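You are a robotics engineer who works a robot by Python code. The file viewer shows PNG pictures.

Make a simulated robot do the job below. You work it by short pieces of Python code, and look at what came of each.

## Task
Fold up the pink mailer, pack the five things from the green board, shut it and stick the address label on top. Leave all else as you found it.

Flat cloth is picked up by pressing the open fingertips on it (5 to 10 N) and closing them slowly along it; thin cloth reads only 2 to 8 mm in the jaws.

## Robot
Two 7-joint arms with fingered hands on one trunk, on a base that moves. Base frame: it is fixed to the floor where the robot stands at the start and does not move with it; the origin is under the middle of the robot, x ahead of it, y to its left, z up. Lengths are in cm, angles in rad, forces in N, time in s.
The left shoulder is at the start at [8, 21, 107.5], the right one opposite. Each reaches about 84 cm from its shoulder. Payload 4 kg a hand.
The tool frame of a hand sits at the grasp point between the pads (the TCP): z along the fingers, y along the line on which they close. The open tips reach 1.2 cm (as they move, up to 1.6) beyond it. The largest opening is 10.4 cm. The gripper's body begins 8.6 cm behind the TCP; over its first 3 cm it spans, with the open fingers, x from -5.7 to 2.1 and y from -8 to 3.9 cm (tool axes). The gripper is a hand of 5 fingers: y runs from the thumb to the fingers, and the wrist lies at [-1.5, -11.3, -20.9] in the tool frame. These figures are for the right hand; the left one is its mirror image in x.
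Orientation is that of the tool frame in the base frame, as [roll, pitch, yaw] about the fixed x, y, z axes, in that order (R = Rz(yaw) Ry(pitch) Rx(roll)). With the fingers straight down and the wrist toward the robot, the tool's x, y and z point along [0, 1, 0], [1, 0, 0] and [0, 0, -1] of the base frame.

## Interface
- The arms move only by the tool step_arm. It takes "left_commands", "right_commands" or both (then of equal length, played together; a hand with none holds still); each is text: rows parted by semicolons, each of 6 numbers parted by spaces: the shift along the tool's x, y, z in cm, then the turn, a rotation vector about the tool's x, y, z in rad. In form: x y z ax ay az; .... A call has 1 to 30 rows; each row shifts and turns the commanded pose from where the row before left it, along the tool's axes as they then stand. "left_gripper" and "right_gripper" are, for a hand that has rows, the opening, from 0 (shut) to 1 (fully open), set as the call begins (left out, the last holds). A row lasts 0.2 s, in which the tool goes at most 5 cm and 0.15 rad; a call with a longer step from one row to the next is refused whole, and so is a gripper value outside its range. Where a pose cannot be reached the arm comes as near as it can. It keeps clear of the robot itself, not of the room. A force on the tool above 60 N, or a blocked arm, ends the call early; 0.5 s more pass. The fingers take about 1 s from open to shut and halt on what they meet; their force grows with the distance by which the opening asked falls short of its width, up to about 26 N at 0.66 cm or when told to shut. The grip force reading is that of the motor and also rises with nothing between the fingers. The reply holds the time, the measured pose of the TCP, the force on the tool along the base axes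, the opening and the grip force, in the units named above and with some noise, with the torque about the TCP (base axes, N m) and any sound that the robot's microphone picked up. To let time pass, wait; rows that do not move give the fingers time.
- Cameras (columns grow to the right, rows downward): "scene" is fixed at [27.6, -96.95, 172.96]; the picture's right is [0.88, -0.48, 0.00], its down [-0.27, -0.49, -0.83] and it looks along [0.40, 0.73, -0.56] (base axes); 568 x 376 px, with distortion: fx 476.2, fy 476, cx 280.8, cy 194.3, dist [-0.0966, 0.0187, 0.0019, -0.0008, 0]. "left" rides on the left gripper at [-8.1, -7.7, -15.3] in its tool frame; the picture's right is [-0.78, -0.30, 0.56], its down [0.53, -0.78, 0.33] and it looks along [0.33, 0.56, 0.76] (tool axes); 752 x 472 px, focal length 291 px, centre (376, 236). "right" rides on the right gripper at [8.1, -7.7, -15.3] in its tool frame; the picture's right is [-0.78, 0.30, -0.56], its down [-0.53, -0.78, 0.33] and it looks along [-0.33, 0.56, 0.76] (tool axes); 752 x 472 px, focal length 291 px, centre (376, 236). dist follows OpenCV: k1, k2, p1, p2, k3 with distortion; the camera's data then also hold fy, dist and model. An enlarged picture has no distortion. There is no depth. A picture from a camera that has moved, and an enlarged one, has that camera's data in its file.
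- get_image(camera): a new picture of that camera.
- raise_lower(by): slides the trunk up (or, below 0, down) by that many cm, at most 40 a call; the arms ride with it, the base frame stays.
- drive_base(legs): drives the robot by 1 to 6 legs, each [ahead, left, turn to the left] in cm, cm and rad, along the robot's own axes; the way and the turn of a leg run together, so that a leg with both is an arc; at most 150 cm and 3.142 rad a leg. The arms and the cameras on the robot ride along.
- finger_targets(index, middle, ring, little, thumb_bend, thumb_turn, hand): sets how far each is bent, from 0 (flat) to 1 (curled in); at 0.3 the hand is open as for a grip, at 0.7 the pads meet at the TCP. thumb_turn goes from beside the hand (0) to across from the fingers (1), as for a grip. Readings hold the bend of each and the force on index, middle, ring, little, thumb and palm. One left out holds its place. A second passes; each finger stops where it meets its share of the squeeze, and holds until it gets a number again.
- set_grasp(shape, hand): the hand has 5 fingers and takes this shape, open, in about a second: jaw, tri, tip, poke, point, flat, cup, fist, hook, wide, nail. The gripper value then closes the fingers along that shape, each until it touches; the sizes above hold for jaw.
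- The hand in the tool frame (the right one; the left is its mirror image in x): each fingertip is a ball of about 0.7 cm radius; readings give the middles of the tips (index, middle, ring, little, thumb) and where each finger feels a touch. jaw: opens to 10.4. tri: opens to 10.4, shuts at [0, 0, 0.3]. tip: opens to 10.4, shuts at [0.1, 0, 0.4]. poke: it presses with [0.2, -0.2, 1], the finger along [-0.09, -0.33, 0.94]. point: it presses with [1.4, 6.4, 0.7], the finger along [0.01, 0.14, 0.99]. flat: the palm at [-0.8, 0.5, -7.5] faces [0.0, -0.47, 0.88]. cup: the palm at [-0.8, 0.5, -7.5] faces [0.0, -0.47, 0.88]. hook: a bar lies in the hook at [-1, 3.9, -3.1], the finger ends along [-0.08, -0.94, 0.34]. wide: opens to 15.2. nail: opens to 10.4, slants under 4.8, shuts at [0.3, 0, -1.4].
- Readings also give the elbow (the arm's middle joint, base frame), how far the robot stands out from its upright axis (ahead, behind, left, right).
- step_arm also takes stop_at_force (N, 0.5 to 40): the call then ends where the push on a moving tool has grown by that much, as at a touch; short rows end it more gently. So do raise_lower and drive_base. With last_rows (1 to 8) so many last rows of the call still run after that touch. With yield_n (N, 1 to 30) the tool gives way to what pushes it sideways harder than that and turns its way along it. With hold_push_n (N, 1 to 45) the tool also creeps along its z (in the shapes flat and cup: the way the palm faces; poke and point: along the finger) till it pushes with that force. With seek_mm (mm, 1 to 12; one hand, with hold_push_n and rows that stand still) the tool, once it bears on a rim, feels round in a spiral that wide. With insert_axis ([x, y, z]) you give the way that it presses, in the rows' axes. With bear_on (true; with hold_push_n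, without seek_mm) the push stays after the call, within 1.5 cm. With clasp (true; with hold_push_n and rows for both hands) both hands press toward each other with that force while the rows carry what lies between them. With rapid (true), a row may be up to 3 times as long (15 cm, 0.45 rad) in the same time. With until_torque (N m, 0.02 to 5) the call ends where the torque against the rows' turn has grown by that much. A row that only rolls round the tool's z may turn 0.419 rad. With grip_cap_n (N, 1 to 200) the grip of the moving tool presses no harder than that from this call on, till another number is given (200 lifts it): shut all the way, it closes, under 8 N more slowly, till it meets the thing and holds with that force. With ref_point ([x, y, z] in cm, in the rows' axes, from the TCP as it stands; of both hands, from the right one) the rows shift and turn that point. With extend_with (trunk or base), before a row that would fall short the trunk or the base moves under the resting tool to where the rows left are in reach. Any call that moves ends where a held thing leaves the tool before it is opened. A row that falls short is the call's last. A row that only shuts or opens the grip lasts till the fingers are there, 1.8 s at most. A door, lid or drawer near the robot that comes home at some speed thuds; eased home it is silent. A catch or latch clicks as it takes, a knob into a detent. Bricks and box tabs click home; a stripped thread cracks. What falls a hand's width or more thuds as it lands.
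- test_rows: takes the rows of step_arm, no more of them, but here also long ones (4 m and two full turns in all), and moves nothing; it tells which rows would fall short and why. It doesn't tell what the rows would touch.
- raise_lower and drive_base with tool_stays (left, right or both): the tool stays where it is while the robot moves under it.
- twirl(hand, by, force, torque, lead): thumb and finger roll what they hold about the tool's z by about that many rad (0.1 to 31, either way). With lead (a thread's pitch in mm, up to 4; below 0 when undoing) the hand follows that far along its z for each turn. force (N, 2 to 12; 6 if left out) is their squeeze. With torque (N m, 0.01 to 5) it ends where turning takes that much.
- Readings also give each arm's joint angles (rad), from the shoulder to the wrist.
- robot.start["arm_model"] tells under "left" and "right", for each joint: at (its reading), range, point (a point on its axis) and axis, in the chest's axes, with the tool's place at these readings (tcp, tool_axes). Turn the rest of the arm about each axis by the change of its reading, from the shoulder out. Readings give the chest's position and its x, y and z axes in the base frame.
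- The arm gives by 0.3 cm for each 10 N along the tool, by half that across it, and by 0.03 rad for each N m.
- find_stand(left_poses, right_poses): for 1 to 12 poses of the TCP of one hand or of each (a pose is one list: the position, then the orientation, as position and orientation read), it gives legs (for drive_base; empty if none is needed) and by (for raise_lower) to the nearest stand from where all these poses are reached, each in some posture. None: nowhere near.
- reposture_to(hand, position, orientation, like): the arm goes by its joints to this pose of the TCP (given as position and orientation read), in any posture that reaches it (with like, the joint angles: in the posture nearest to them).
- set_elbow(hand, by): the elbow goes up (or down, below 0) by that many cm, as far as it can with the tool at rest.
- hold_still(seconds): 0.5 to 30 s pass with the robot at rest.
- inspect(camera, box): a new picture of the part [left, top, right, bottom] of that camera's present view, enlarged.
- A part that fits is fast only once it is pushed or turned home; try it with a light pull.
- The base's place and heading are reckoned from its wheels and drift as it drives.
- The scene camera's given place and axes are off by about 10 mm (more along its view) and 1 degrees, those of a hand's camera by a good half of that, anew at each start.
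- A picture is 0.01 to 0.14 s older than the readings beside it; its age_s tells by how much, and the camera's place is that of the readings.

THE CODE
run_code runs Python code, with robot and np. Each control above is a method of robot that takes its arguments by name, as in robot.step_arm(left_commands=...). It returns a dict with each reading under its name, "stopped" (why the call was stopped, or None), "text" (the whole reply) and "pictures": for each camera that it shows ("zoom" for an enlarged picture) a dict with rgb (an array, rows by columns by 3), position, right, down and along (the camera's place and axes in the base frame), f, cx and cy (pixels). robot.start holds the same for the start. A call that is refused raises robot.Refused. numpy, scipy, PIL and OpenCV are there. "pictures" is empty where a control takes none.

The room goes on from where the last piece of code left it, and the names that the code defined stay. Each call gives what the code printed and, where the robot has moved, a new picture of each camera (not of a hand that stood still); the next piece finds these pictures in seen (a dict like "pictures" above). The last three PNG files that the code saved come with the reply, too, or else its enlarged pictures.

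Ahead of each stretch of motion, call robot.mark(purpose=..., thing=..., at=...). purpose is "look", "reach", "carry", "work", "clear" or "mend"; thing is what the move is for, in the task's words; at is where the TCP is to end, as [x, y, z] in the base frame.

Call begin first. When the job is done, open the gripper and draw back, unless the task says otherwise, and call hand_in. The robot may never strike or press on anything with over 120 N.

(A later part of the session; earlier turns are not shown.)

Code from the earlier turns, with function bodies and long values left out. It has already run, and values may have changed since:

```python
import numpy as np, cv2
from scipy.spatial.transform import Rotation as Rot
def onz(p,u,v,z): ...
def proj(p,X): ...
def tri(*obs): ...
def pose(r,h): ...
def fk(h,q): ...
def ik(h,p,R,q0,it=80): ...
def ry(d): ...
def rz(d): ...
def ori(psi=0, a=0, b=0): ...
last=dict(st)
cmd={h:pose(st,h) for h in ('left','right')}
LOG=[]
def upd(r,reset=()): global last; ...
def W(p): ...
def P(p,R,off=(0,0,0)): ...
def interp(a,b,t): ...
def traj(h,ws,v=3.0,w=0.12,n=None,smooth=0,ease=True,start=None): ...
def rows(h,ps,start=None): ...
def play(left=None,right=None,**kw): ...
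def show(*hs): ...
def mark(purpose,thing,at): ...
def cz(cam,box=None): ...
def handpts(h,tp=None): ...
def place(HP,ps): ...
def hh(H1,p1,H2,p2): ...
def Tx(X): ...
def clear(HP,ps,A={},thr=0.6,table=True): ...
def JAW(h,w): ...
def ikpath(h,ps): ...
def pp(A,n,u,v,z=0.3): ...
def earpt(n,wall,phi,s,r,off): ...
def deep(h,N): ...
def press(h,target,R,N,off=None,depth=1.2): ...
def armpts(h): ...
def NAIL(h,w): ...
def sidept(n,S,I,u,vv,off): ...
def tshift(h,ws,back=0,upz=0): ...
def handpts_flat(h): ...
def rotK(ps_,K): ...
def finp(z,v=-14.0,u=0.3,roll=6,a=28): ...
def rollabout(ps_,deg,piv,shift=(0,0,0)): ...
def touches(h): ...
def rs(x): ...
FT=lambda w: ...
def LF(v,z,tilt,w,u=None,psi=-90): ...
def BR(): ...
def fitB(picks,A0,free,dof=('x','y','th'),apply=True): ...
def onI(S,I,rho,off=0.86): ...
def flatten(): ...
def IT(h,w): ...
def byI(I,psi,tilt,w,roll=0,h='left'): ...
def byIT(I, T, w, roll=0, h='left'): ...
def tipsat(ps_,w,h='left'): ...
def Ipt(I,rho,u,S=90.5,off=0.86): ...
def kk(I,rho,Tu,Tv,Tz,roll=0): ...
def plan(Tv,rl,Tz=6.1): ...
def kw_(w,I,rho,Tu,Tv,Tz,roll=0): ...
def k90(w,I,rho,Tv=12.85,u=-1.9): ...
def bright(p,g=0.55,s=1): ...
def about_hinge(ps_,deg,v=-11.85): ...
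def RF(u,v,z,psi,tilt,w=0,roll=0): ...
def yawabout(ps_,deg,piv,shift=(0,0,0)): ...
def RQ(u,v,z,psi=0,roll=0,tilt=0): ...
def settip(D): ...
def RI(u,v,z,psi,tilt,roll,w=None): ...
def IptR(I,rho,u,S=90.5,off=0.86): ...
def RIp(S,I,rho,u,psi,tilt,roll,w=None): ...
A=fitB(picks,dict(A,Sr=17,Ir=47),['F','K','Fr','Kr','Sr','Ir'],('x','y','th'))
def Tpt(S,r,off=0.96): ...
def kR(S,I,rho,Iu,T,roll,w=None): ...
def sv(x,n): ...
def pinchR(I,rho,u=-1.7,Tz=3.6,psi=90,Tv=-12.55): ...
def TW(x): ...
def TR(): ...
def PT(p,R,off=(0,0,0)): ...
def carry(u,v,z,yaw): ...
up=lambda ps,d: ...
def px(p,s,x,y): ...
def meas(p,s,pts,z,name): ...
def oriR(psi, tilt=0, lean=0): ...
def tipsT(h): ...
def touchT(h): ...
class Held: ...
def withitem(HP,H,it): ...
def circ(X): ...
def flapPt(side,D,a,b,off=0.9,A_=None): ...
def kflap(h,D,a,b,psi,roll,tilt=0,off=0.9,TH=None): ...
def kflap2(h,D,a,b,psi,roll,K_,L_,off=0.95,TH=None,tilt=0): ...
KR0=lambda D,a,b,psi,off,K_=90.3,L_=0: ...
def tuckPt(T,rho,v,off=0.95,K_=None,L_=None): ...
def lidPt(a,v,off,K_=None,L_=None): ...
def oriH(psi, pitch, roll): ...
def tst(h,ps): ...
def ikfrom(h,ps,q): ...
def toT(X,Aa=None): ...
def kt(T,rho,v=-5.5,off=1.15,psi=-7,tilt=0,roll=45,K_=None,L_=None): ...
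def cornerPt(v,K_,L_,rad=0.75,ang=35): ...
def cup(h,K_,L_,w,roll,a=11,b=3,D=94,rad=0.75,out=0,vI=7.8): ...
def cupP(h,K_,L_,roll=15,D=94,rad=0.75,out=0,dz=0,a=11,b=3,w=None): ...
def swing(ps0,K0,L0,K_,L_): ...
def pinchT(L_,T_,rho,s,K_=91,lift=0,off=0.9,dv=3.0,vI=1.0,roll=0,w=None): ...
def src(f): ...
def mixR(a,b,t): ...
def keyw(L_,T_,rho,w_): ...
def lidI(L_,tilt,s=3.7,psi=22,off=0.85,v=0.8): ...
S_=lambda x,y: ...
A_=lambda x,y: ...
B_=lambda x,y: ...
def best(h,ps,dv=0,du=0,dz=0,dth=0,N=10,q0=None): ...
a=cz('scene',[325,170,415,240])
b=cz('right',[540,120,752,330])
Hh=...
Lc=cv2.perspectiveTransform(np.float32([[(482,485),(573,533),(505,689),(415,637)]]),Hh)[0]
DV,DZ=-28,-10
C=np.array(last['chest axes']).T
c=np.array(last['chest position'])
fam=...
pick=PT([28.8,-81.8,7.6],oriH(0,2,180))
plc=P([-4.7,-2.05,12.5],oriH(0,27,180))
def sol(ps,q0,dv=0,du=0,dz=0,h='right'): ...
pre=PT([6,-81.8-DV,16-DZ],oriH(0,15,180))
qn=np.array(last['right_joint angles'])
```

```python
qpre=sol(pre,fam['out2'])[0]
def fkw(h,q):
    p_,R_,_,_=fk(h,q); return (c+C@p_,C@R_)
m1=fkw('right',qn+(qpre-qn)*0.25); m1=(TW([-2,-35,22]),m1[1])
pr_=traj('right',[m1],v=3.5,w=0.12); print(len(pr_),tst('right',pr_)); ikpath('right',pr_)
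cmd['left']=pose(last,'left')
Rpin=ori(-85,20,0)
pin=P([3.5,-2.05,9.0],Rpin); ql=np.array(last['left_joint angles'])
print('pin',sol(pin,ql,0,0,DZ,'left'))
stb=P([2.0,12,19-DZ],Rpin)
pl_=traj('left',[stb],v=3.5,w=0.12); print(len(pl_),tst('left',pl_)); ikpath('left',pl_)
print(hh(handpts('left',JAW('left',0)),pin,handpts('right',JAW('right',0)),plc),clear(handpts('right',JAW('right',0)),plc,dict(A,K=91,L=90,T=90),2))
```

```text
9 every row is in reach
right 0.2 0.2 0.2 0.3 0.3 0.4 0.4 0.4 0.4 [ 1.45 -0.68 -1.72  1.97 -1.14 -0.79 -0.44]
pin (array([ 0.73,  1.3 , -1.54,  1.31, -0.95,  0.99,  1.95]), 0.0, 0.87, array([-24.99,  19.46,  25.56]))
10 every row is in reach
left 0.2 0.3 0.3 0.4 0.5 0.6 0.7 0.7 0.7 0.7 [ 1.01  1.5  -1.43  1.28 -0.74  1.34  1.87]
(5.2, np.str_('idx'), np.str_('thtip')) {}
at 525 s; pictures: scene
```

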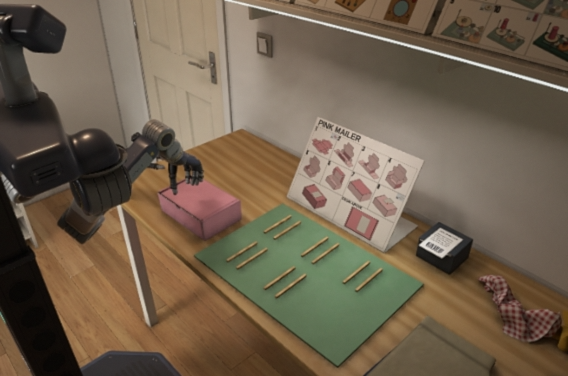

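```python
mark('reach','address label',pre[0])
r=play(left=pl_,right=pr_,left_gripper=0.04,right_gripper=3.2/15.2); show()
qn=np.array(last['right_joint angles']); C=np.array(last['chest axes']).T; c=np.array(last['chest position'])
qpre=sol(pre,fam['out2'])[0]
for t in np.linspace(0,1,6):
    p_,R_,Pp,_=fk('right',qn+(qpre-qn)*t); print('    ',Tx(c+C@p_),'elb',Tx(c+C@Pp[3]),'wr',Tx(c+C@Pp[6]))
```

```text
left joints allow a turn about the tool's z of: [1.92, -0.524]|right joints allow a turn about the tool's z of: [1.92, -1.047]
left tcp [ 1.88 12.08 29.1 ] err [-0.12  0.08  0.1 ] 0.008 F [ 1.6  -0.19  0.4 ] w 0.3 ff [0.0, 0.1, 0.1, 0.0, 0.0, 0.0] 
   idx [ 1.38 10.99 29.06] mid [ 3.06 11.22 29.05] th [ 1.72 12.93 28.51] q [ 1.02  1.58 -1.54  1.3  -0.61  1.28  1.81]
right tcp [  1.41 -21.    22.13] err [ 0.05 -0.2   0.21] 0.008 F [ 0.24  0.56 -0.8 ] w 3.04 ff [0.0, 0.1, 0.0, 0.0, 0.1, 0.0] 
   idx [  3.69 -20.07  22.15] mid [  3.7  -21.34  23.29] th [ -0.61 -21.93  21.18] q [ 1.55 -0.47 -1.95  1.99 -1.05 -1.   -0.35]
     [ -2.12 -35.38  22.46] elb [-46.26 -30.81  16.71] wr [-15.37 -29.58  31.34]
     [  1.86 -38.75  27.92] elb [-46.05 -42.19  13.79] wr [-14.28 -33.53  28.45]
     [  3.31 -35.23  30.64] elb [-44.1  -53.67  15.36] wr [-13.17 -37.13  27.04]
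     [  3.08 -33.1   26.47] elb [-40.83 -63.37  21.17] wr [-11.65 -41.52  26.7 ]
     [  3.8  -39.96  21.37] elb [-37.08 -69.79  30.36] wr [ -9.37 -47.22  29.24]
     [  6.  -53.8  26. ] elb [-33.95 -72.02  41.55] wr [ -6.97 -52.3   36.86]
at 528 s; pictures: scene, right, left
```

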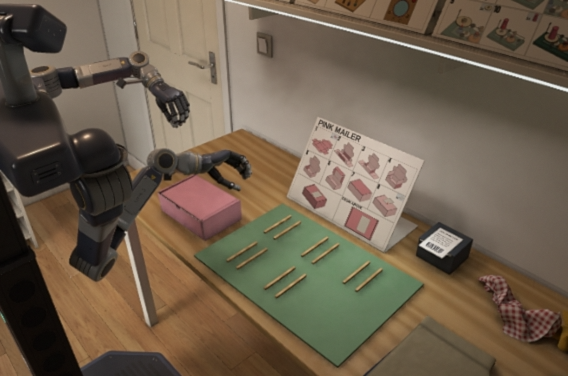

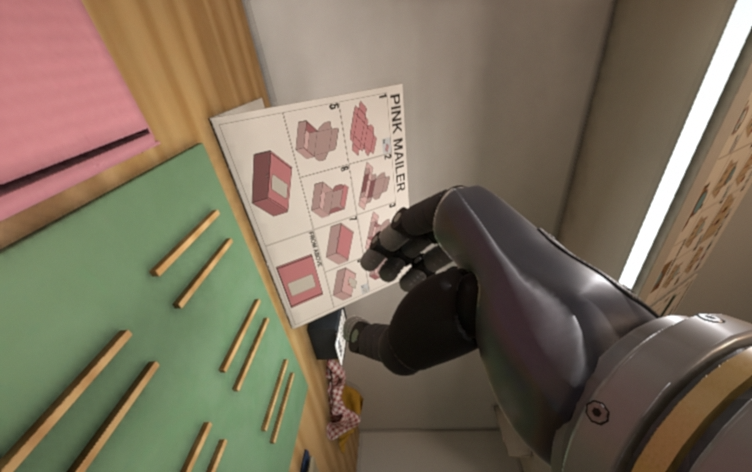

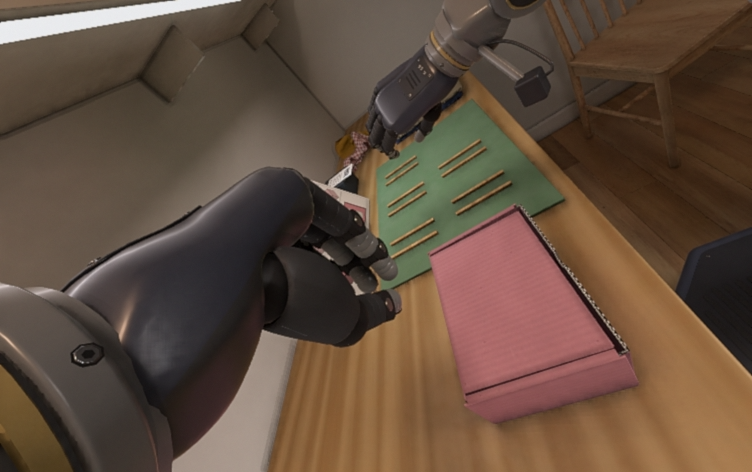

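```python
pl=cz('left')
for x,y in ((672,166),(585,136)): print('chair leg',Tx(onz(pl,x,y,0)))
bs=[Tx([l['robot x, y, heading'][0],l['robot x, y, heading'][1],0])[:2] for l in LOG if 'robot x, y, heading' in l]; bs=np.array(bs); print(bs.min(0),bs.max(0))
r=robot.reposture_to(hand='right',position=[float(x) for x in pre[0]],orientation=[float(x) for x in Rot.from_matrix(pre[1]).as_euler('xyz')],like=[float(x) for x in qpre]); upd(r,['right']); print(r['stopped']); show('right'); print(Tx(pose(last,'right')[0]),Tx(np.array(last['right_elbow'])),Tx(np.array(last['chest position'])))
```

```text
chair leg [-67.57 -98.94 -77.98]
chair leg [ -56.87 -144.06  -77.98]
[-75.35 -27.63] [-47.02  13.09]
Traceback (most recent call last):
  File "code264", line 4, in <module>
    r=robot.reposture_to(hand='right',position=[float(x) for x in pre[0]],orientation=[float(x) for x in Rot.from_matrix(pre[1]).as_euler('xyz')],like=[float(x) for x in qpre]); upd(r,['right']); print(r['stopped']); show('right'); print(Tx(pose(last,'right')[0]),Tx(np.array(last['right_elbow'])),Tx(np.array(last['chest position'])))
Refused: it found no way there; nothing moved
at 528 s; pictures: scene
```

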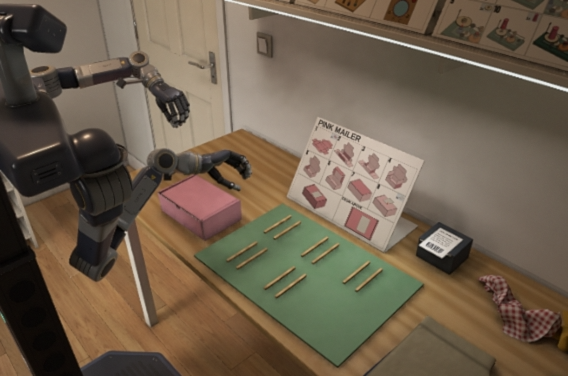

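```python
cmd['right']=pose(last,'right')
for n in ('out2','out1'):
    q1=sol(pre,fam[n])[0]
    ws=[fkw('right',qn+(q1-qn)*t) for t in np.linspace(0.1,1,10)]
    print(n,[np.round(Tx(w_[0]),0).tolist() for w_ in ws])
    pa=traj('right',ws,v=4.5,w=0.145); print(len(pa),robot.test_rows(right_commands=rows('right',pa if len(pa)<=30 else ws))['text'][:500]); ikpath('right',pa)
print(np.linalg.norm(Rot.from_matrix(cmd['right'][1].T@pre[1]).as_rotvec()),Rot.from_matrix(cmd['right'][1].T@pre[1]).as_rotvec(),(TR().T@cmd['right'][1]).T)
```

```text
out2 [[0.0, -38.0, 25.0], [2.0, -39.0, 28.0], [3.0, -37.0, 30.0], [3.0, -35.0, 31.0], [3.0, -33.0, 29.0], [3.0, -33.0, 26.0], [3.0, -35.0, 23.0], [4.0, -40.0, 21.0], [5.0, -47.0, 22.0], [6.0, -54.0, 26.0]]
24 every row is in reach
right fingertips at the last pose, as now bent (base frame): [[85.0, -8.5, 101.6], [84.7, -6.8, 101.6], [83.9, -5.3, 101.7], [82.4, -4.0, 101.7], [86.0, -7.7, 106.2]]
right 0.4 0.5 0.5 0.5 0.6 0.6 0.6 0.6 0.6 0.6 0.7 0.7 0.7 0.7 0.7 0.7 0.7 0.6 0.6 0.7 0.7 0.7 0.7 0.7 [ 1.18  1.49 -1.56  1.81 -2.08  1.09  0.75]
out1 [[-2.0, -36.0, 18.0], [-2.0, -38.0, 15.0], [-1.0, -40.0, 12.0], [-1.0, -43.0, 11.0], [0.0, -47.0, 11.0], [1.0, -50.0, 12.0], [2.0, -52.0, 14.0], [4.0, -54.0, 17.0], [5.0, -54.0, 21.0], [6.0, -54.0, 26.0]]
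19 every row is in reach
right fingertips at the last pose, as now bent (base frame): [[85.0, -8.5, 101.6], [84.7, -6.8, 101.6], [84.0, -5.3, 101.7], [82.4, -4.0, 101.7], [86.0, -7.7, 106.2]]
right 0.4 0.5 0.5 0.5 0.6 0.6 0.6 0.6 0.6 0.7 0.7 0.7 0.6 0.6 0.6 0.6 0.7 0.6 0.6 [ 1.18  1.57 -1.62  1.81  1.1  -1.02 -2.35]
2.526642025021091 [-0.59 -1.02 -2.23] [[-0.04  0.72 -0.7 ]
 [ 0.89  0.34  0.3 ]
 [ 0.45 -0.61 -0.65]]
at 528 s; pictures: scene
```

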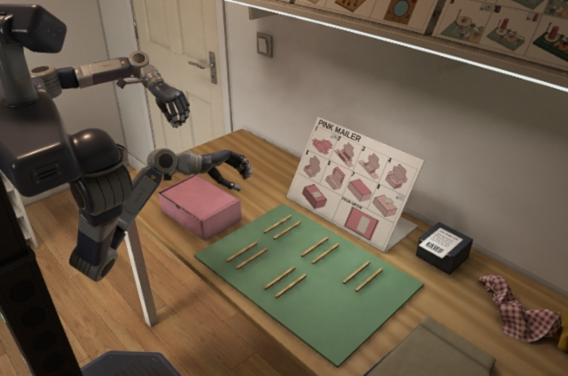

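```python
pickS=(pick[0]-TR()@[0,DV,DZ],pick[1])
q1=sol(pre,fam['out2'])[0]
cands={'direct':[pre]}
ts=np.linspace(0.1,1,10); p0=cmd['right'][0]
cands['out2lin']=[(p0+(pre[0]-p0)*t,fkw('right',qn+(q1-qn)*t)[1]) for t in ts[:-1]]+[pre]
for n,ws in cands.items():
    pa=traj('right',ws,v=4.5,w=0.145); print(n,len(pa),robot.test_rows(right_commands=rows('right',pa+[interp(pre,pickS,0.5),pickS]))['text'].split('\n')[0][:400]); ikpath('right',pa+[interp(pre,pickS,0.5),pickS])
```

```text
direct 19 right hand would fall short: row 9, 10, 11, 12, 13, 14, 15, 16, 17, 18, 19, 20, 21 (row 9: joint 1 at its end (1 is at the shoulder); short by 1.1 cm and 0.14 rad; another posture of the arm reaches the last pose; with extend_with the robot looks for a place from which the rows are in reach)
right 0.4 0.4 0.3 0.3 0.2 0.2 0.1 X X X X X X X X X X X X X X [ 1.87 -0.67 -2.16  1.65 -0.21 -1.45 -3.  ]
out2lin 24 every row is in reach
right 0.5 0.6 0.6 0.6 0.7 0.7 0.7 0.6 0.4 0.3 0.2 0.1 X X X X X X X X X X X X X X [-1.87 -1.15  1.62  1.21 -2.53  0.72  0.75]
at 528 s; pictures: scene
```

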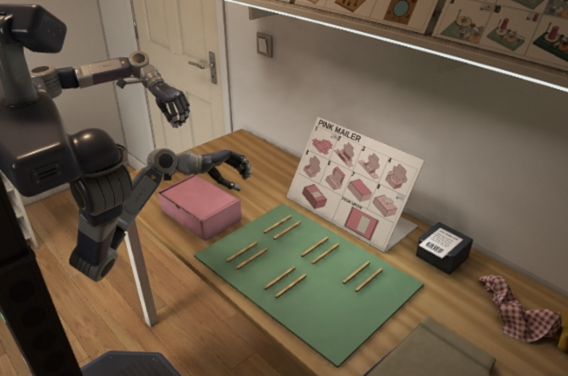

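```python
for b in (1.0,0.7,0.5):
    ws=[((1-b)*(p0+(pre[0]-p0)*t)+b*fkw('right',qn+(q1-qn)*t)[0],fkw('right',qn+(q1-qn)*t)[1]) for t in ts[:-1]]+[pre]
    pa=traj('right',ws,v=4.5,w=0.145); cands[b]=pa
    print(b,len(pa),robot.test_rows(right_commands=rows('right',pa+[interp(pre,pickS,0.5),pickS]))['text'].split('\n')[0][:400]); ikpath('right',pa+[interp(pre,pickS,0.5),pickS])
```

```text
1.0 24 every row is in reach
right 0.4 0.5 0.5 0.5 0.6 0.6 0.6 0.6 0.6 0.6 0.7 0.7 0.7 0.7 0.7 0.7 0.7 0.6 0.6 0.7 0.7 0.7 0.7 0.7 0.7 0.7 [ 0.55  1.32 -1.64  0.72 -2.04  0.48  0.45]
0.7 24 every row is in reach
right 0.4 0.5 0.6 0.6 0.6 0.6 0.6 0.7 0.4 0.2 0.2 0.1 0.1 0.0 X X X X X X X X X X X X [-1.87 -1.15  1.62  1.21 -2.53  0.72  0.75]
0.5 24 every row is in reach
right 0.4 0.5 0.6 0.6 0.6 0.6 0.7 0.7 0.4 0.3 0.2 0.1 0.1 X X X X X X X X X X X X X [-1.87 -1.15  1.62  1.21 -2.53  0.72  0.75]
at 528 s; pictures: scene
```

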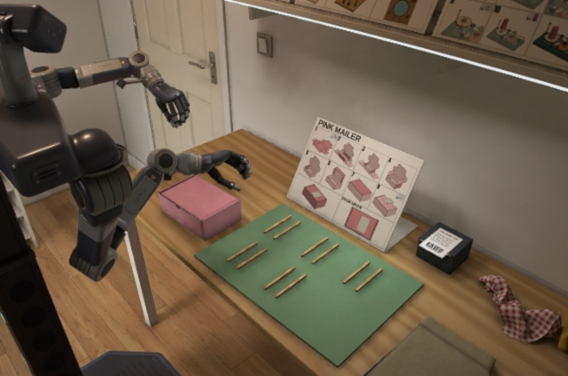

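```python
mark('reach','address label',pre[0])
r=play(right=cands[1.0]); show('right'); print(Tx(pose(last,'right')[0]),Tx(np.array(last['right_elbow'])),Tx(np.array(last['chest position'])),last['stands out'])
```

```text
right joints allow a turn about the tool's z of: [3.316, -1.745]
right tcp [  8.84 -39.82  25.67] err [-0.1  -0.04 -0.25] 0.007 F [-0.75  0.7   0.1 ] w 3.04 ff [0.0, 0.1, 0.0, 0.0, 0.0, 0.0] 
   idx [  8.62 -40.43  23.3 ] mid [  8.72 -38.72  23.33] th [  9.75 -39.89  27.91] q [ 1.19  1.36 -1.46  1.83 -2.16  1.19  0.69]
[  5.9  -53.85  25.75] [-34.43 -71.44  37.16] [-52.05 -22.8   43.62] [59.8, 27.0, 53.4, 56.1]
at 534 s; pictures: scene, right
```

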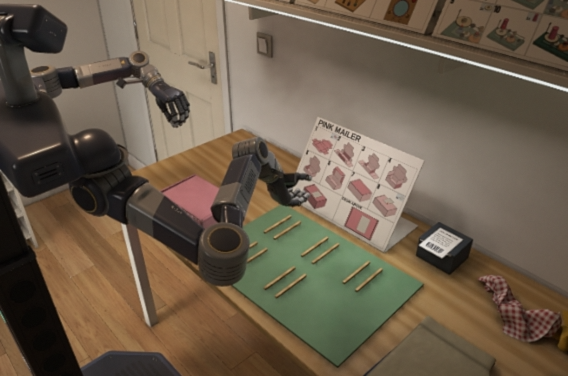

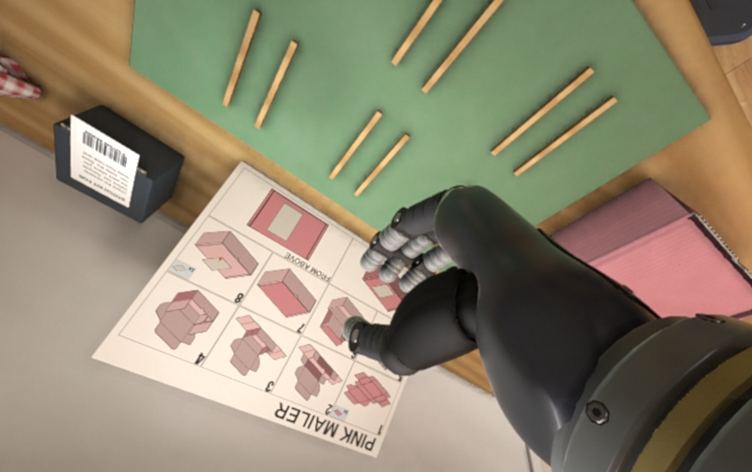

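```python
z3=cz('right',[40,90,200,230])
def leg(du,dv):
    th=last['robot x, y, heading'][2]; d=rz(-np.degrees(th))@TR()@[du,dv,0]; return [float(d[0]),float(d[1]),0.0]
mark('reach','address label',TW([6,-81.8,16]))
r=robot.drive_base(legs=[leg(-0.3,-28)],stop_at_force=10) if False else robot.drive_base(legs=[leg(-0.3,-28)]); upd(r,['left','right']); print(r['stopped'])
r=robot.raise_lower(by=-10); upd(r,['left','right']); print(r['stopped'])
print(last['robot x, y, heading'],Tx(np.array(last['chest position'])),Tx(pose(last,'right')[0]),Tx(pose(last,'left')[0]))
pr=cz('right'); uv=proj(pr,[TW([33,-81.8,7.6])])[0]; print(uv)
z4=cz('right',[int(uv[0]-90),int(uv[1]-70),int(uv[0]+90),int(uv[1]+70)])
LAB=np.array([[39.15,-78.0,7.7],[27.87,-78.03,7.53],[27.88,-85.63,7.53],[39.1,-85.6,7.72]])
def ovl(p,X,s=1.5,col=(0,255,255),im=None):
    if im is None: im=cv2.resize(np.ascontiguousarray(p['rgb']),None,fx=s,fy=s,interpolation=cv2.INTER_CUBIC)
    uv=(proj(p,X)+.5)*s-.5; cv2.polylines(im,[np.round(uv*16).astype(np.int32)],True,col,1,cv2.LINE_AA,4); return im
sv(ovl(z3,[TW(x) for x in LAB]),'a'); sv(ovl(z4,[TW(x) for x in LAB]),'b')
```

```text
None
None
[26.68, -17.46, 0.24] [-52.16 -50.14  33.46] [  5.88 -80.78  15.79] [ -2.46 -29.46  19.24]
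[253.69 319.46]
at 538 s; pictures: scene, right, left, a.png, b.png
```

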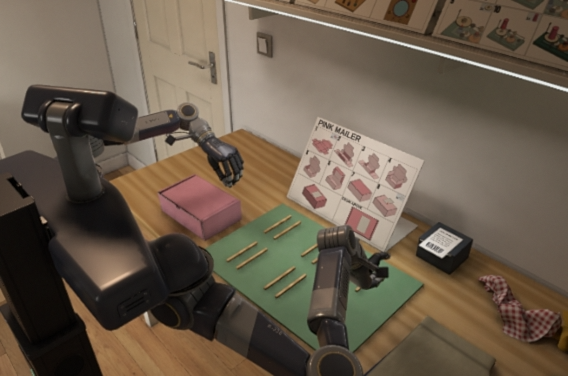

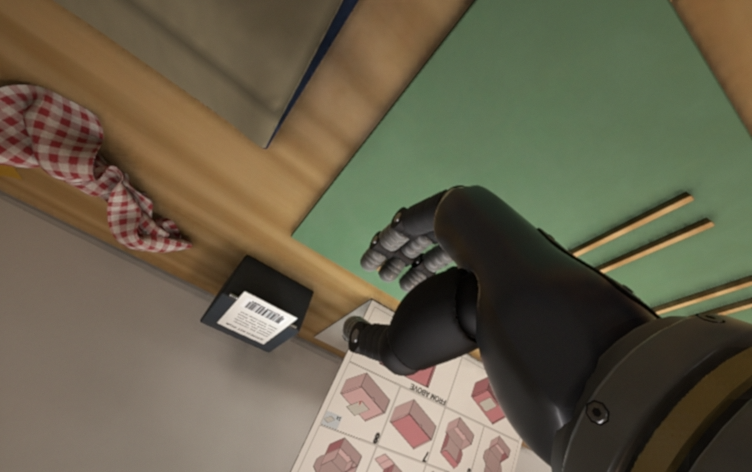

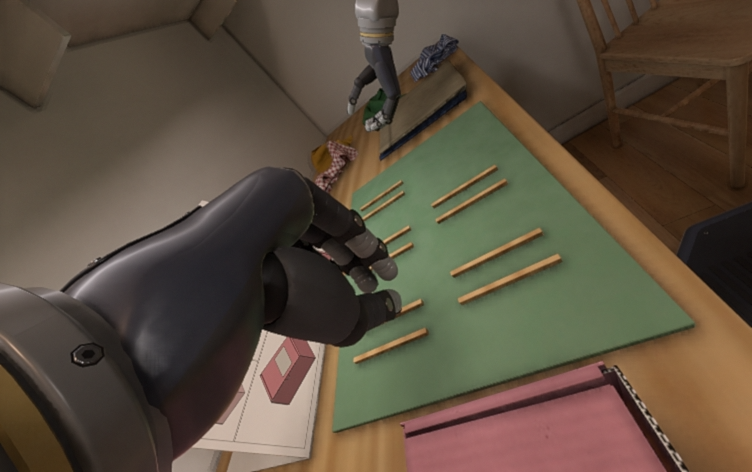

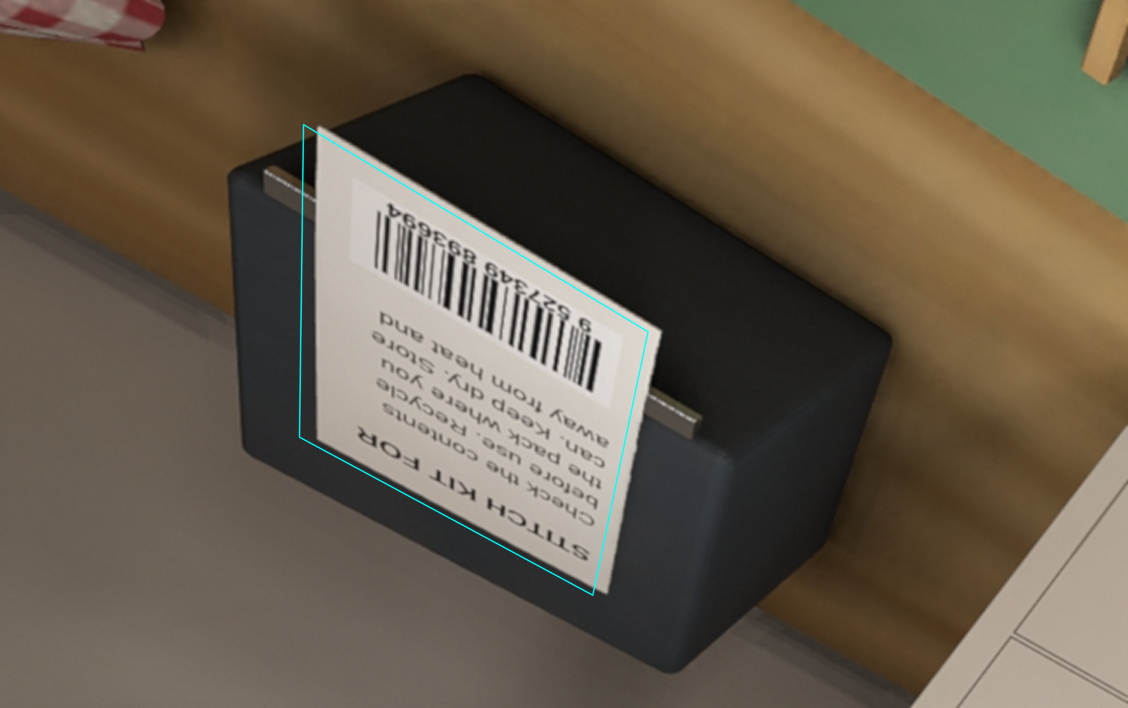

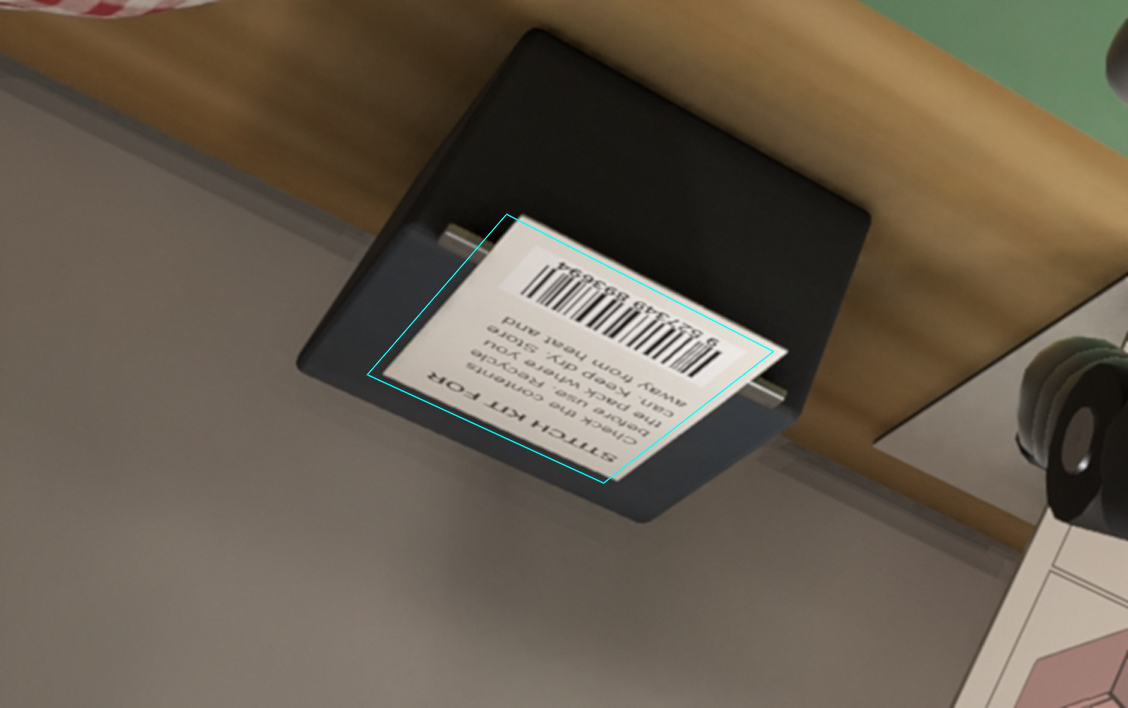

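```python
o3={'BL':(608,594),'FL':(661,331),'FR':(318,127),'BR':(316,438)}; o4={'BL':(620,481),'FL':(789,351),'FR':(521,215),'BR':(383,373)}
L2=[]
for k in o3:
    X,e=tri(px(z3,1.5,*o3[k]),px(z4,1.5,*o4[k])); L2.append(Tx(X)); print(k,Tx(X),e)
L2=np.array(L2); fc=(L2[1]+L2[2])/2; print(fc)
Rp=oriH(0,2,180)
near=PT([fc[0]-3.0,fc[1],fc[2]+0.05],Rp)
pa=traj('right',[PT([fc[0]-9,fc[1],fc[2]+1.2],oriH(0,5,180)),near],v=3.0,smooth=2); print(len(pa),tst('right',pa+[PT([fc[0]+1.2,fc[1],fc[2]],Rp)]))
HR=handpts('right'); X,rr,N=place(HR,near); Xt=np.array([Tx(W(x)) for x in X]); i=np.argmin(Xt[:,2]-rr); print('lowest',N[i],Xt[i],rr[i])
mark('reach','address label',near[0])
r=play(right=pa); print(Tx(pose(last,'right')[0]),last['right_joint angles'],tipsT('right'))
pr=cz('right'); uv=proj(pr,[TW([31.5,-81.5,7.6])])[0]; print(uv)
z5=cz('right',[int(uv[0]-130),int(uv[1]-90),int(uv[0]+130),int(uv[1]+90)]); sv(ovl(z5,[TW(x) for x in L2]),'b')
```

```text
BL [ 38.81 -77.64   7.62] [0.03, 0.03]
FL [ 27.57 -77.73   7.52] [0.03, 0.03]
FR [ 27.71 -85.33   7.49] [0.02, 0.02]
BR [ 38.91 -85.26   7.6 ] [0.02, 0.02]
[ 27.64 -81.53   7.51]
9 every row is in reach
lowest mid [ 21.05 -80.53   3.13] 0.92
right joints allow a turn about the tool's z of: [1.92, -1.571]
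[ 24.88 -81.9    7.54] [0.728, 1.203, -1.468, 0.991, -2.328, 0.62, 0.51] [[ 25.2  -82.52   5.18]
 [ 25.25 -80.81   5.22]
 [ 24.82 -79.19   5.25]
 [ 23.54 -77.62   4.99]
 [ 25.27 -81.94   9.93]]
[324.55 312.65]
at 541 s; pictures: scene, right, b.png
```

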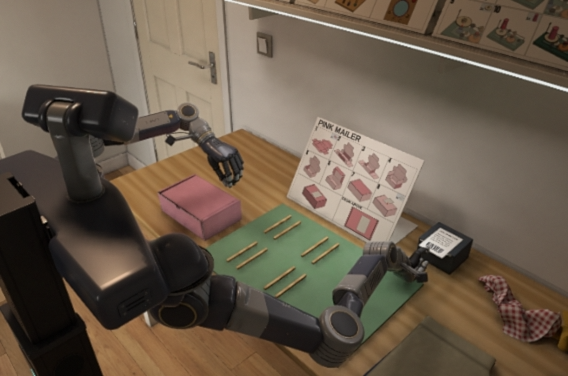

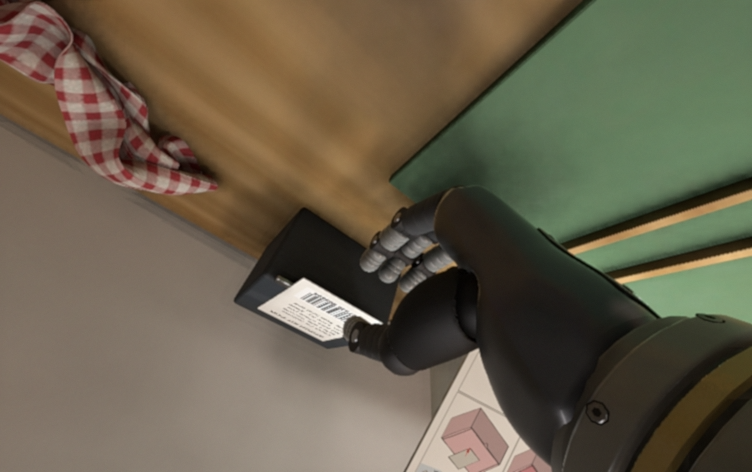

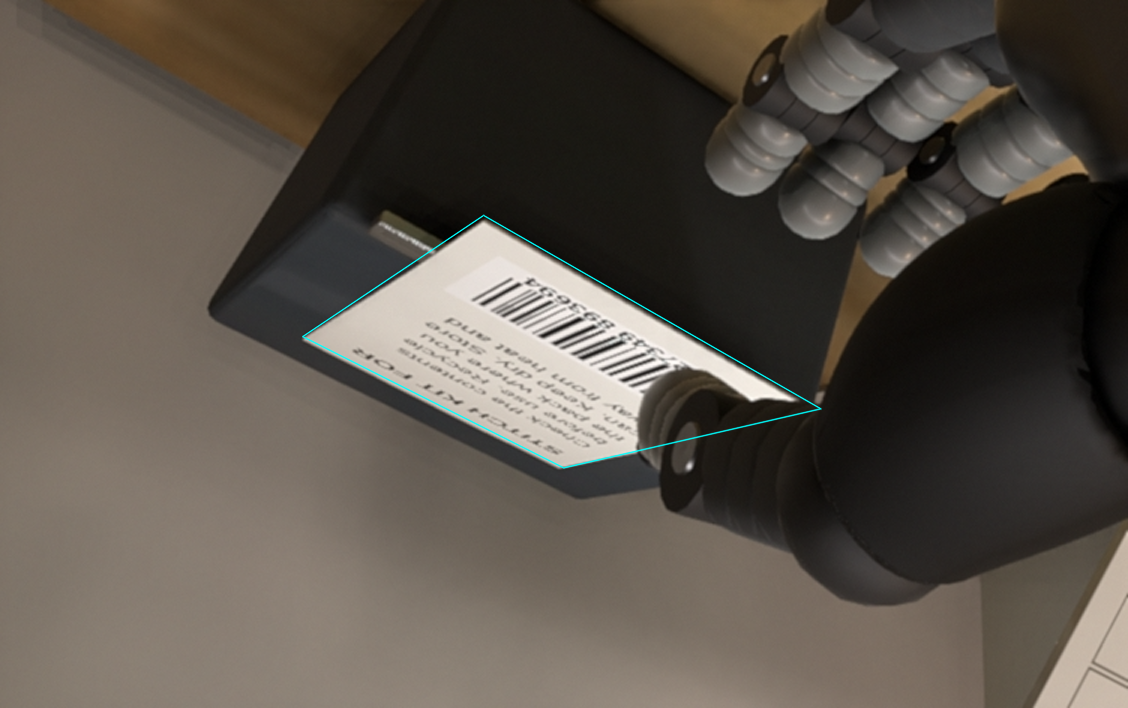

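```python
for n,o in {'barR front low':[(z3,(275,167)),(z4,(452,226)),(z5,(386,212))],'barR back':[(z3,(263,192)),(z4,(438,245)),(z5,(370,234))],'FR':[(z4,(521,215)),(z5,(484,220))],'BR':[(z4,(383,373)),(z5,(306,339))],'BL':[(z4,(620,481)),(z5,(561,468))]}.items():
    X,e=tri(*[px(p,1.5,*xy) for p,xy in o]); print(n,Tx(X),e)
X,e=tri(px(z3,1.5,702,417),px(z4,1.5,787,396)); print('barL',Tx(X),e)
p,R=pose(last,'right'); print((proj(z5,p+np.array(last['right_fingertips'])@R.T)+.5)*1.5-.5)
print(Tx(cmd['right'][0]),Tx(p),(TR().T@R).T)
```

```text
barR front low [ 30.02 -86.41   7.34] [0.02, 0.02, 0.04]
barR back [ 30.64 -86.39   7.64] [0.02, 0.03, 0.02]
FR [ 27.22 -85.39   7.77] [0.02, 0.02]
BR [ 38.36 -85.26   7.79] [0.04, 0.04]
BL [ 38.82 -77.65   7.62] [0.04, 0.04]
barL [ 29.92 -76.54   7.37] [0.02, 0.02]
[[731.58 147.11]
 [802.61 198.53]
 [883.59 237.42]
 [995.94 250.46]
 [666.99 417.44]]
[ 24.64 -81.53   7.56] [ 24.88 -81.9    7.54] [[-0.   -1.    0.  ]
 [-0.03 -0.   -1.  ]
 [ 1.   -0.   -0.03]]
at 541 s; pictures: none, as the robot has not moved
```

```python
tgt=TW([28.5,-81.55,7.52]); d=tgt-pose(last,'right')[0]; q=(cmd['right'][0]+d,cmd['right'][1])
mark('reach','address label',tgt)
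r=play(right=traj('right',[q],v=1.0)); print(Tx(pose(last,'right')[0]),last['right_ft_force'],last['right_finger forces'])
if not r['stopped'] and np.linalg.norm(pose(last,'right')[0]-tgt)<0.35:
    r=play(right=[q]*6,right_gripper=0,grip_cap_n=15); print(Tx(pose(last,'right')[0]),last['right_width'],last['right_ft_force'],last['right_finger forces'],tipsT('right'),touchT('right'))
z6=cz('right',[200,200,460,380]); sv(ovl(z6,[TW(x) for x in L2]),'b')
a=cz('scene',[395,210,485,285]); sv(cv2.resize(a['rgb'],None,fx=1.6,fy=1.6,interpolation=cv2.INTER_CUBIC),'s')
```

```text
right joints allow a turn about the tool's z of: [1.396, -1.745]
[ 28.3  -81.62   7.5 ] [1.1, -0.8, 0.0] [0.0, 0.0, 0.0, 0.0, 0.0, 0.0]
right joints allow a turn about the tool's z of: [1.396, -1.745]
[ 28.34 -81.64   7.49] 0.0 [3.4, -0.9, 0.5] [8.4, 4.7, 0.1, 0.0, 12.9, 0.1] [[ 28.76 -82.15   7.01]
 [ 28.76 -80.62   6.98]
 [ 28.31 -78.96   7.5 ]
 [ 27.03 -77.35   7.3 ]
 [ 28.65 -81.6    7.97]] [[28.73, -82.12, 7.52], [28.71, -80.61, 7.44], None, None, [28.55, -81.63, 7.47]]
at 545 s; pictures: scene, right, b.png, s.png
```

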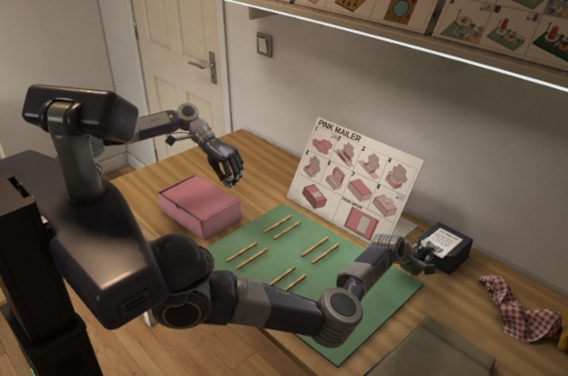

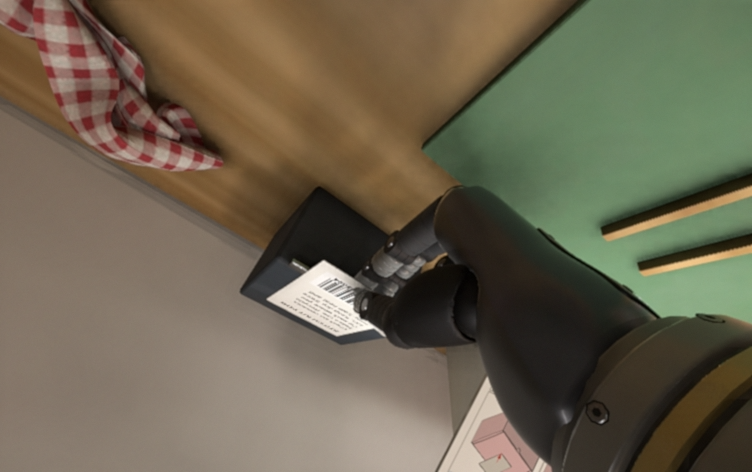

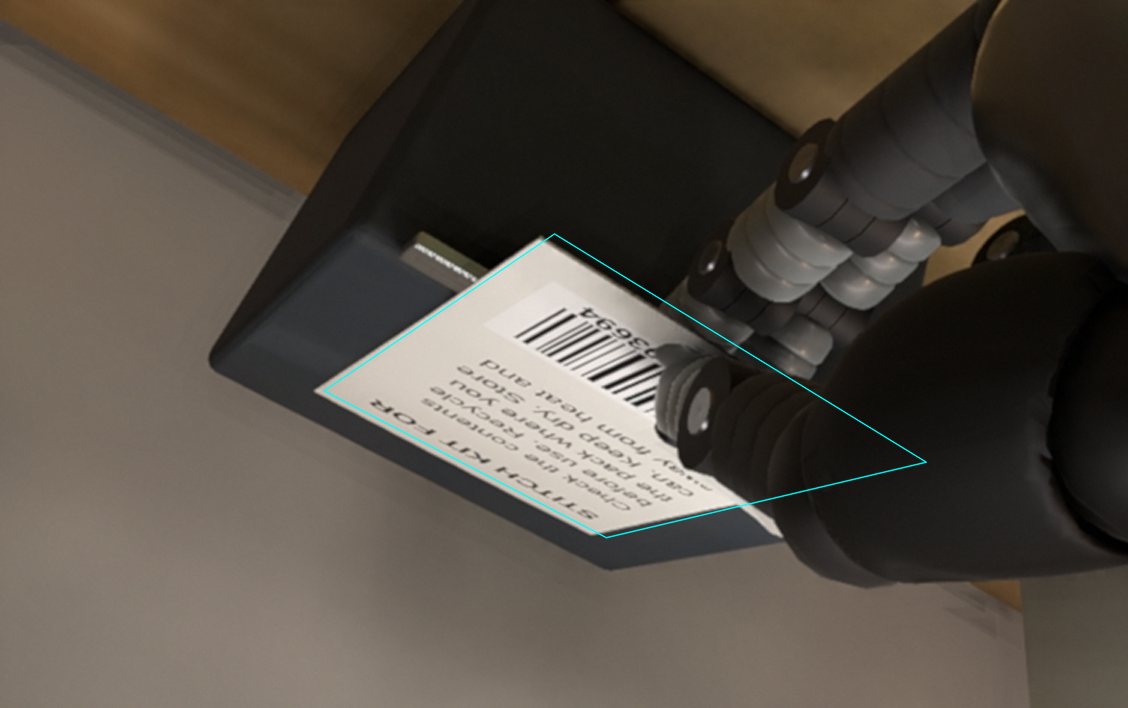

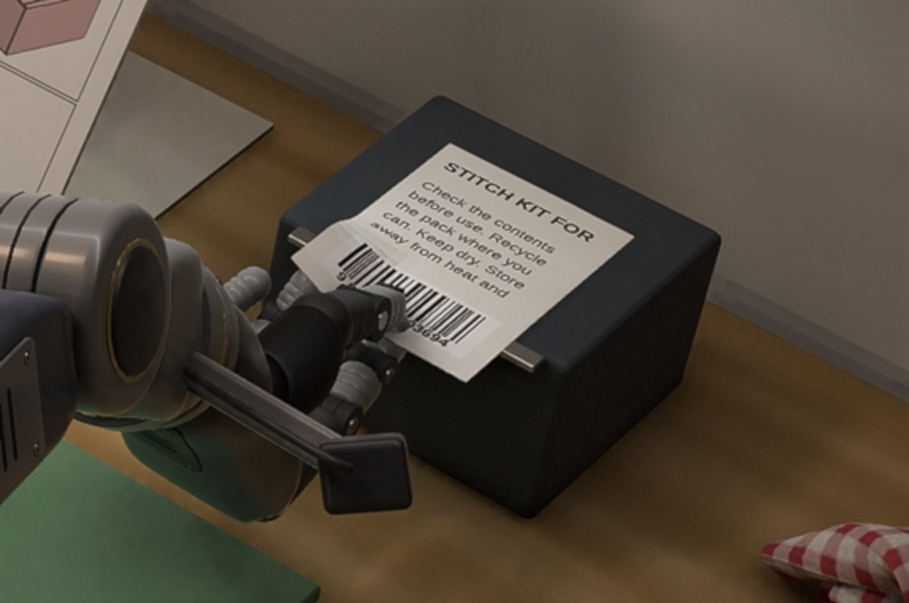

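```python
q0=cmd['right']
def peel(h,k=0.4,pitch=0): return (q0[0]+TR()@[k*h,0,h],TR()@ry(pitch)@TR().T@q0[1])
print(tst('right',[peel(h,0.4,min(h,3)) for h in (1,3,5,7.5)]))
mark('work','address label',peel(7.5)[0])
r=play(right=traj('right',[peel(2.5,0.35,2)],v=0.45,ease=False),stop_at_force=8); print(Tx(pose(last,'right')[0]),last['right_ft_force'],last['right_finger forces'],touchT('right'))
z6=cz('right',[200,200,460,380]); sv(z6['rgb'],'b')
a=cz('scene',[395,205,485,280]); sv(cv2.resize(a['rgb'],None,fx=1.6,fy=1.6,interpolation=cv2.INTER_CUBIC),'s')
```

```text
every row is in reach
right joints allow a turn about the tool's z of: [1.396, -1.745]
[ 29.2  -81.36  10.08] [-0.4, 0.2, -0.7] [8.8, 4.8, 0.0, 0.0, 13.3, 0.0] [[29.62, -81.85, 9.96], [29.5, -80.23, 10.09], None, None, [29.45, -81.32, 10.1]]
at 546 s; pictures: scene, right, b.png, s.png
```

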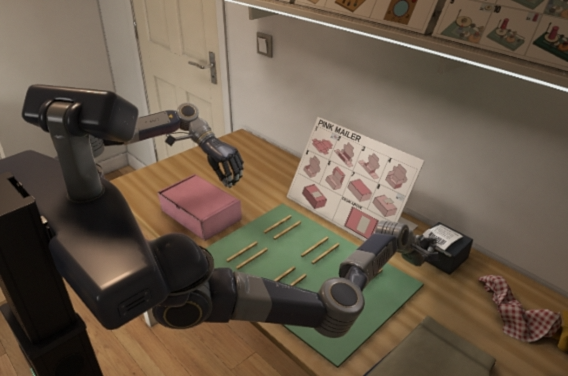

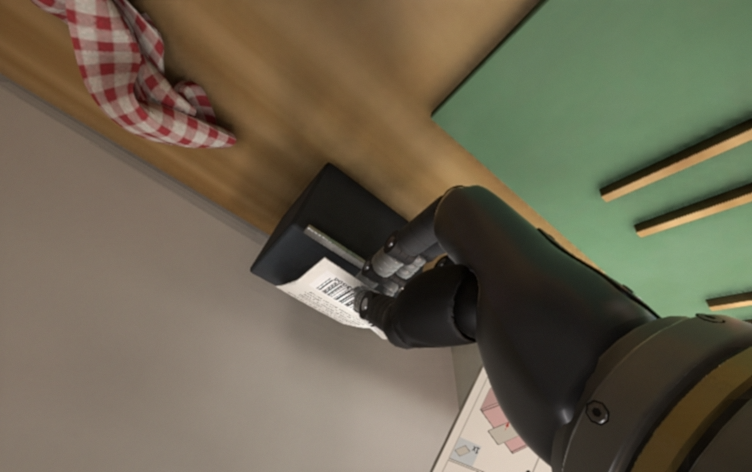

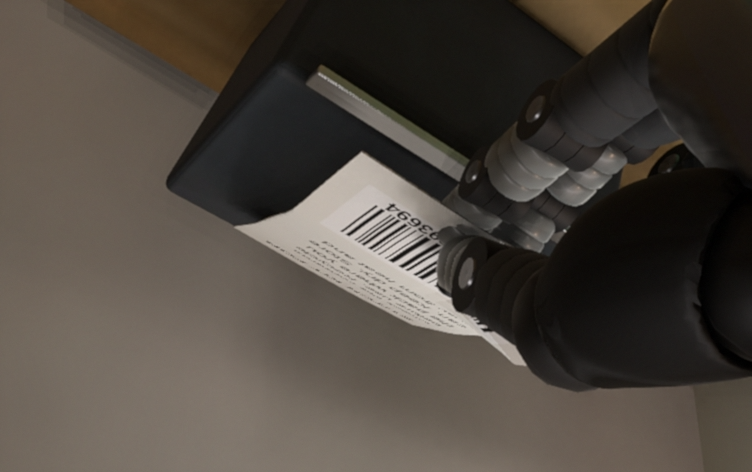

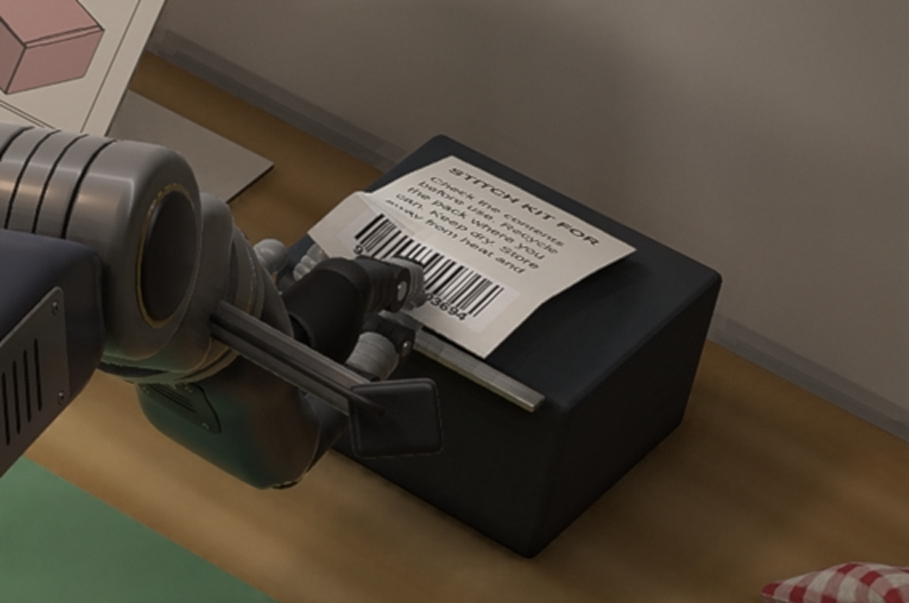

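```python
w1=PT([28.5,-81.5,13.5],oriH(0,5,180)); w2=PT([18,-81.5,18],oriH(0,8,180)); w3=PT([-2,-74,20],oriH(0,12,180))
pa=traj('right',[w1,w2,w3],v=2.6,smooth=2); print(len(pa),tst('right',pa))
mark('carry','address label',w3[0])
r=play(right=pa[:3],stop_at_force=5) if False else play(right=pa); print(Tx(pose(last,'right')[0]),last['right_ft_force'],last['right_finger forces'],touchT('right'),last['right_joint angles'])
z7=cz('right',[200,200,460,380]); sv(z7['rgb'],'b')
uv=proj(cz('scene'),[pose(last,'right')[0]+TR()@[4,0,0]])[0]; print(uv)
s7=cz('scene',[int(uv[0]-40),int(uv[1]-30),int(uv[0]+40),int(uv[1]+30)]); sv(cv2.resize(s7['rgb'],None,fx=1.6,fy=1.6,interpolation=cv2.INTER_CUBIC),'s')
pl=cz('left'); uv=proj(pl,[pose(last,'right')[0]+TR()@[4,0,0]])[0]; print(uv)
l7=cz('left',[int(uv[0]-65),int(uv[1]-45),int(uv[0]+65),int(uv[1]+45)]); sv(l7['rgb'],'l')
```

```text
16 every row is in reach
right joints allow a turn about the tool's z of: [4.363, -1.745]
[ -2.03 -74.34  19.81] [0.0, 0.1, -0.9] [8.3, 4.9, 0.0, 0.1, 12.8, 0.0] [[-1.65, -74.89, 19.75], [-1.74, -73.28, 19.68], None, None, [-1.7, -74.26, 19.7]] [1.185, 1.442, -1.431, 2.194, -2.204, 1.374, 1.025]
[353.9  246.28]
[359.78  98.77]
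at 550 s; pictures: scene, right, b.png, s.png, l.png
```

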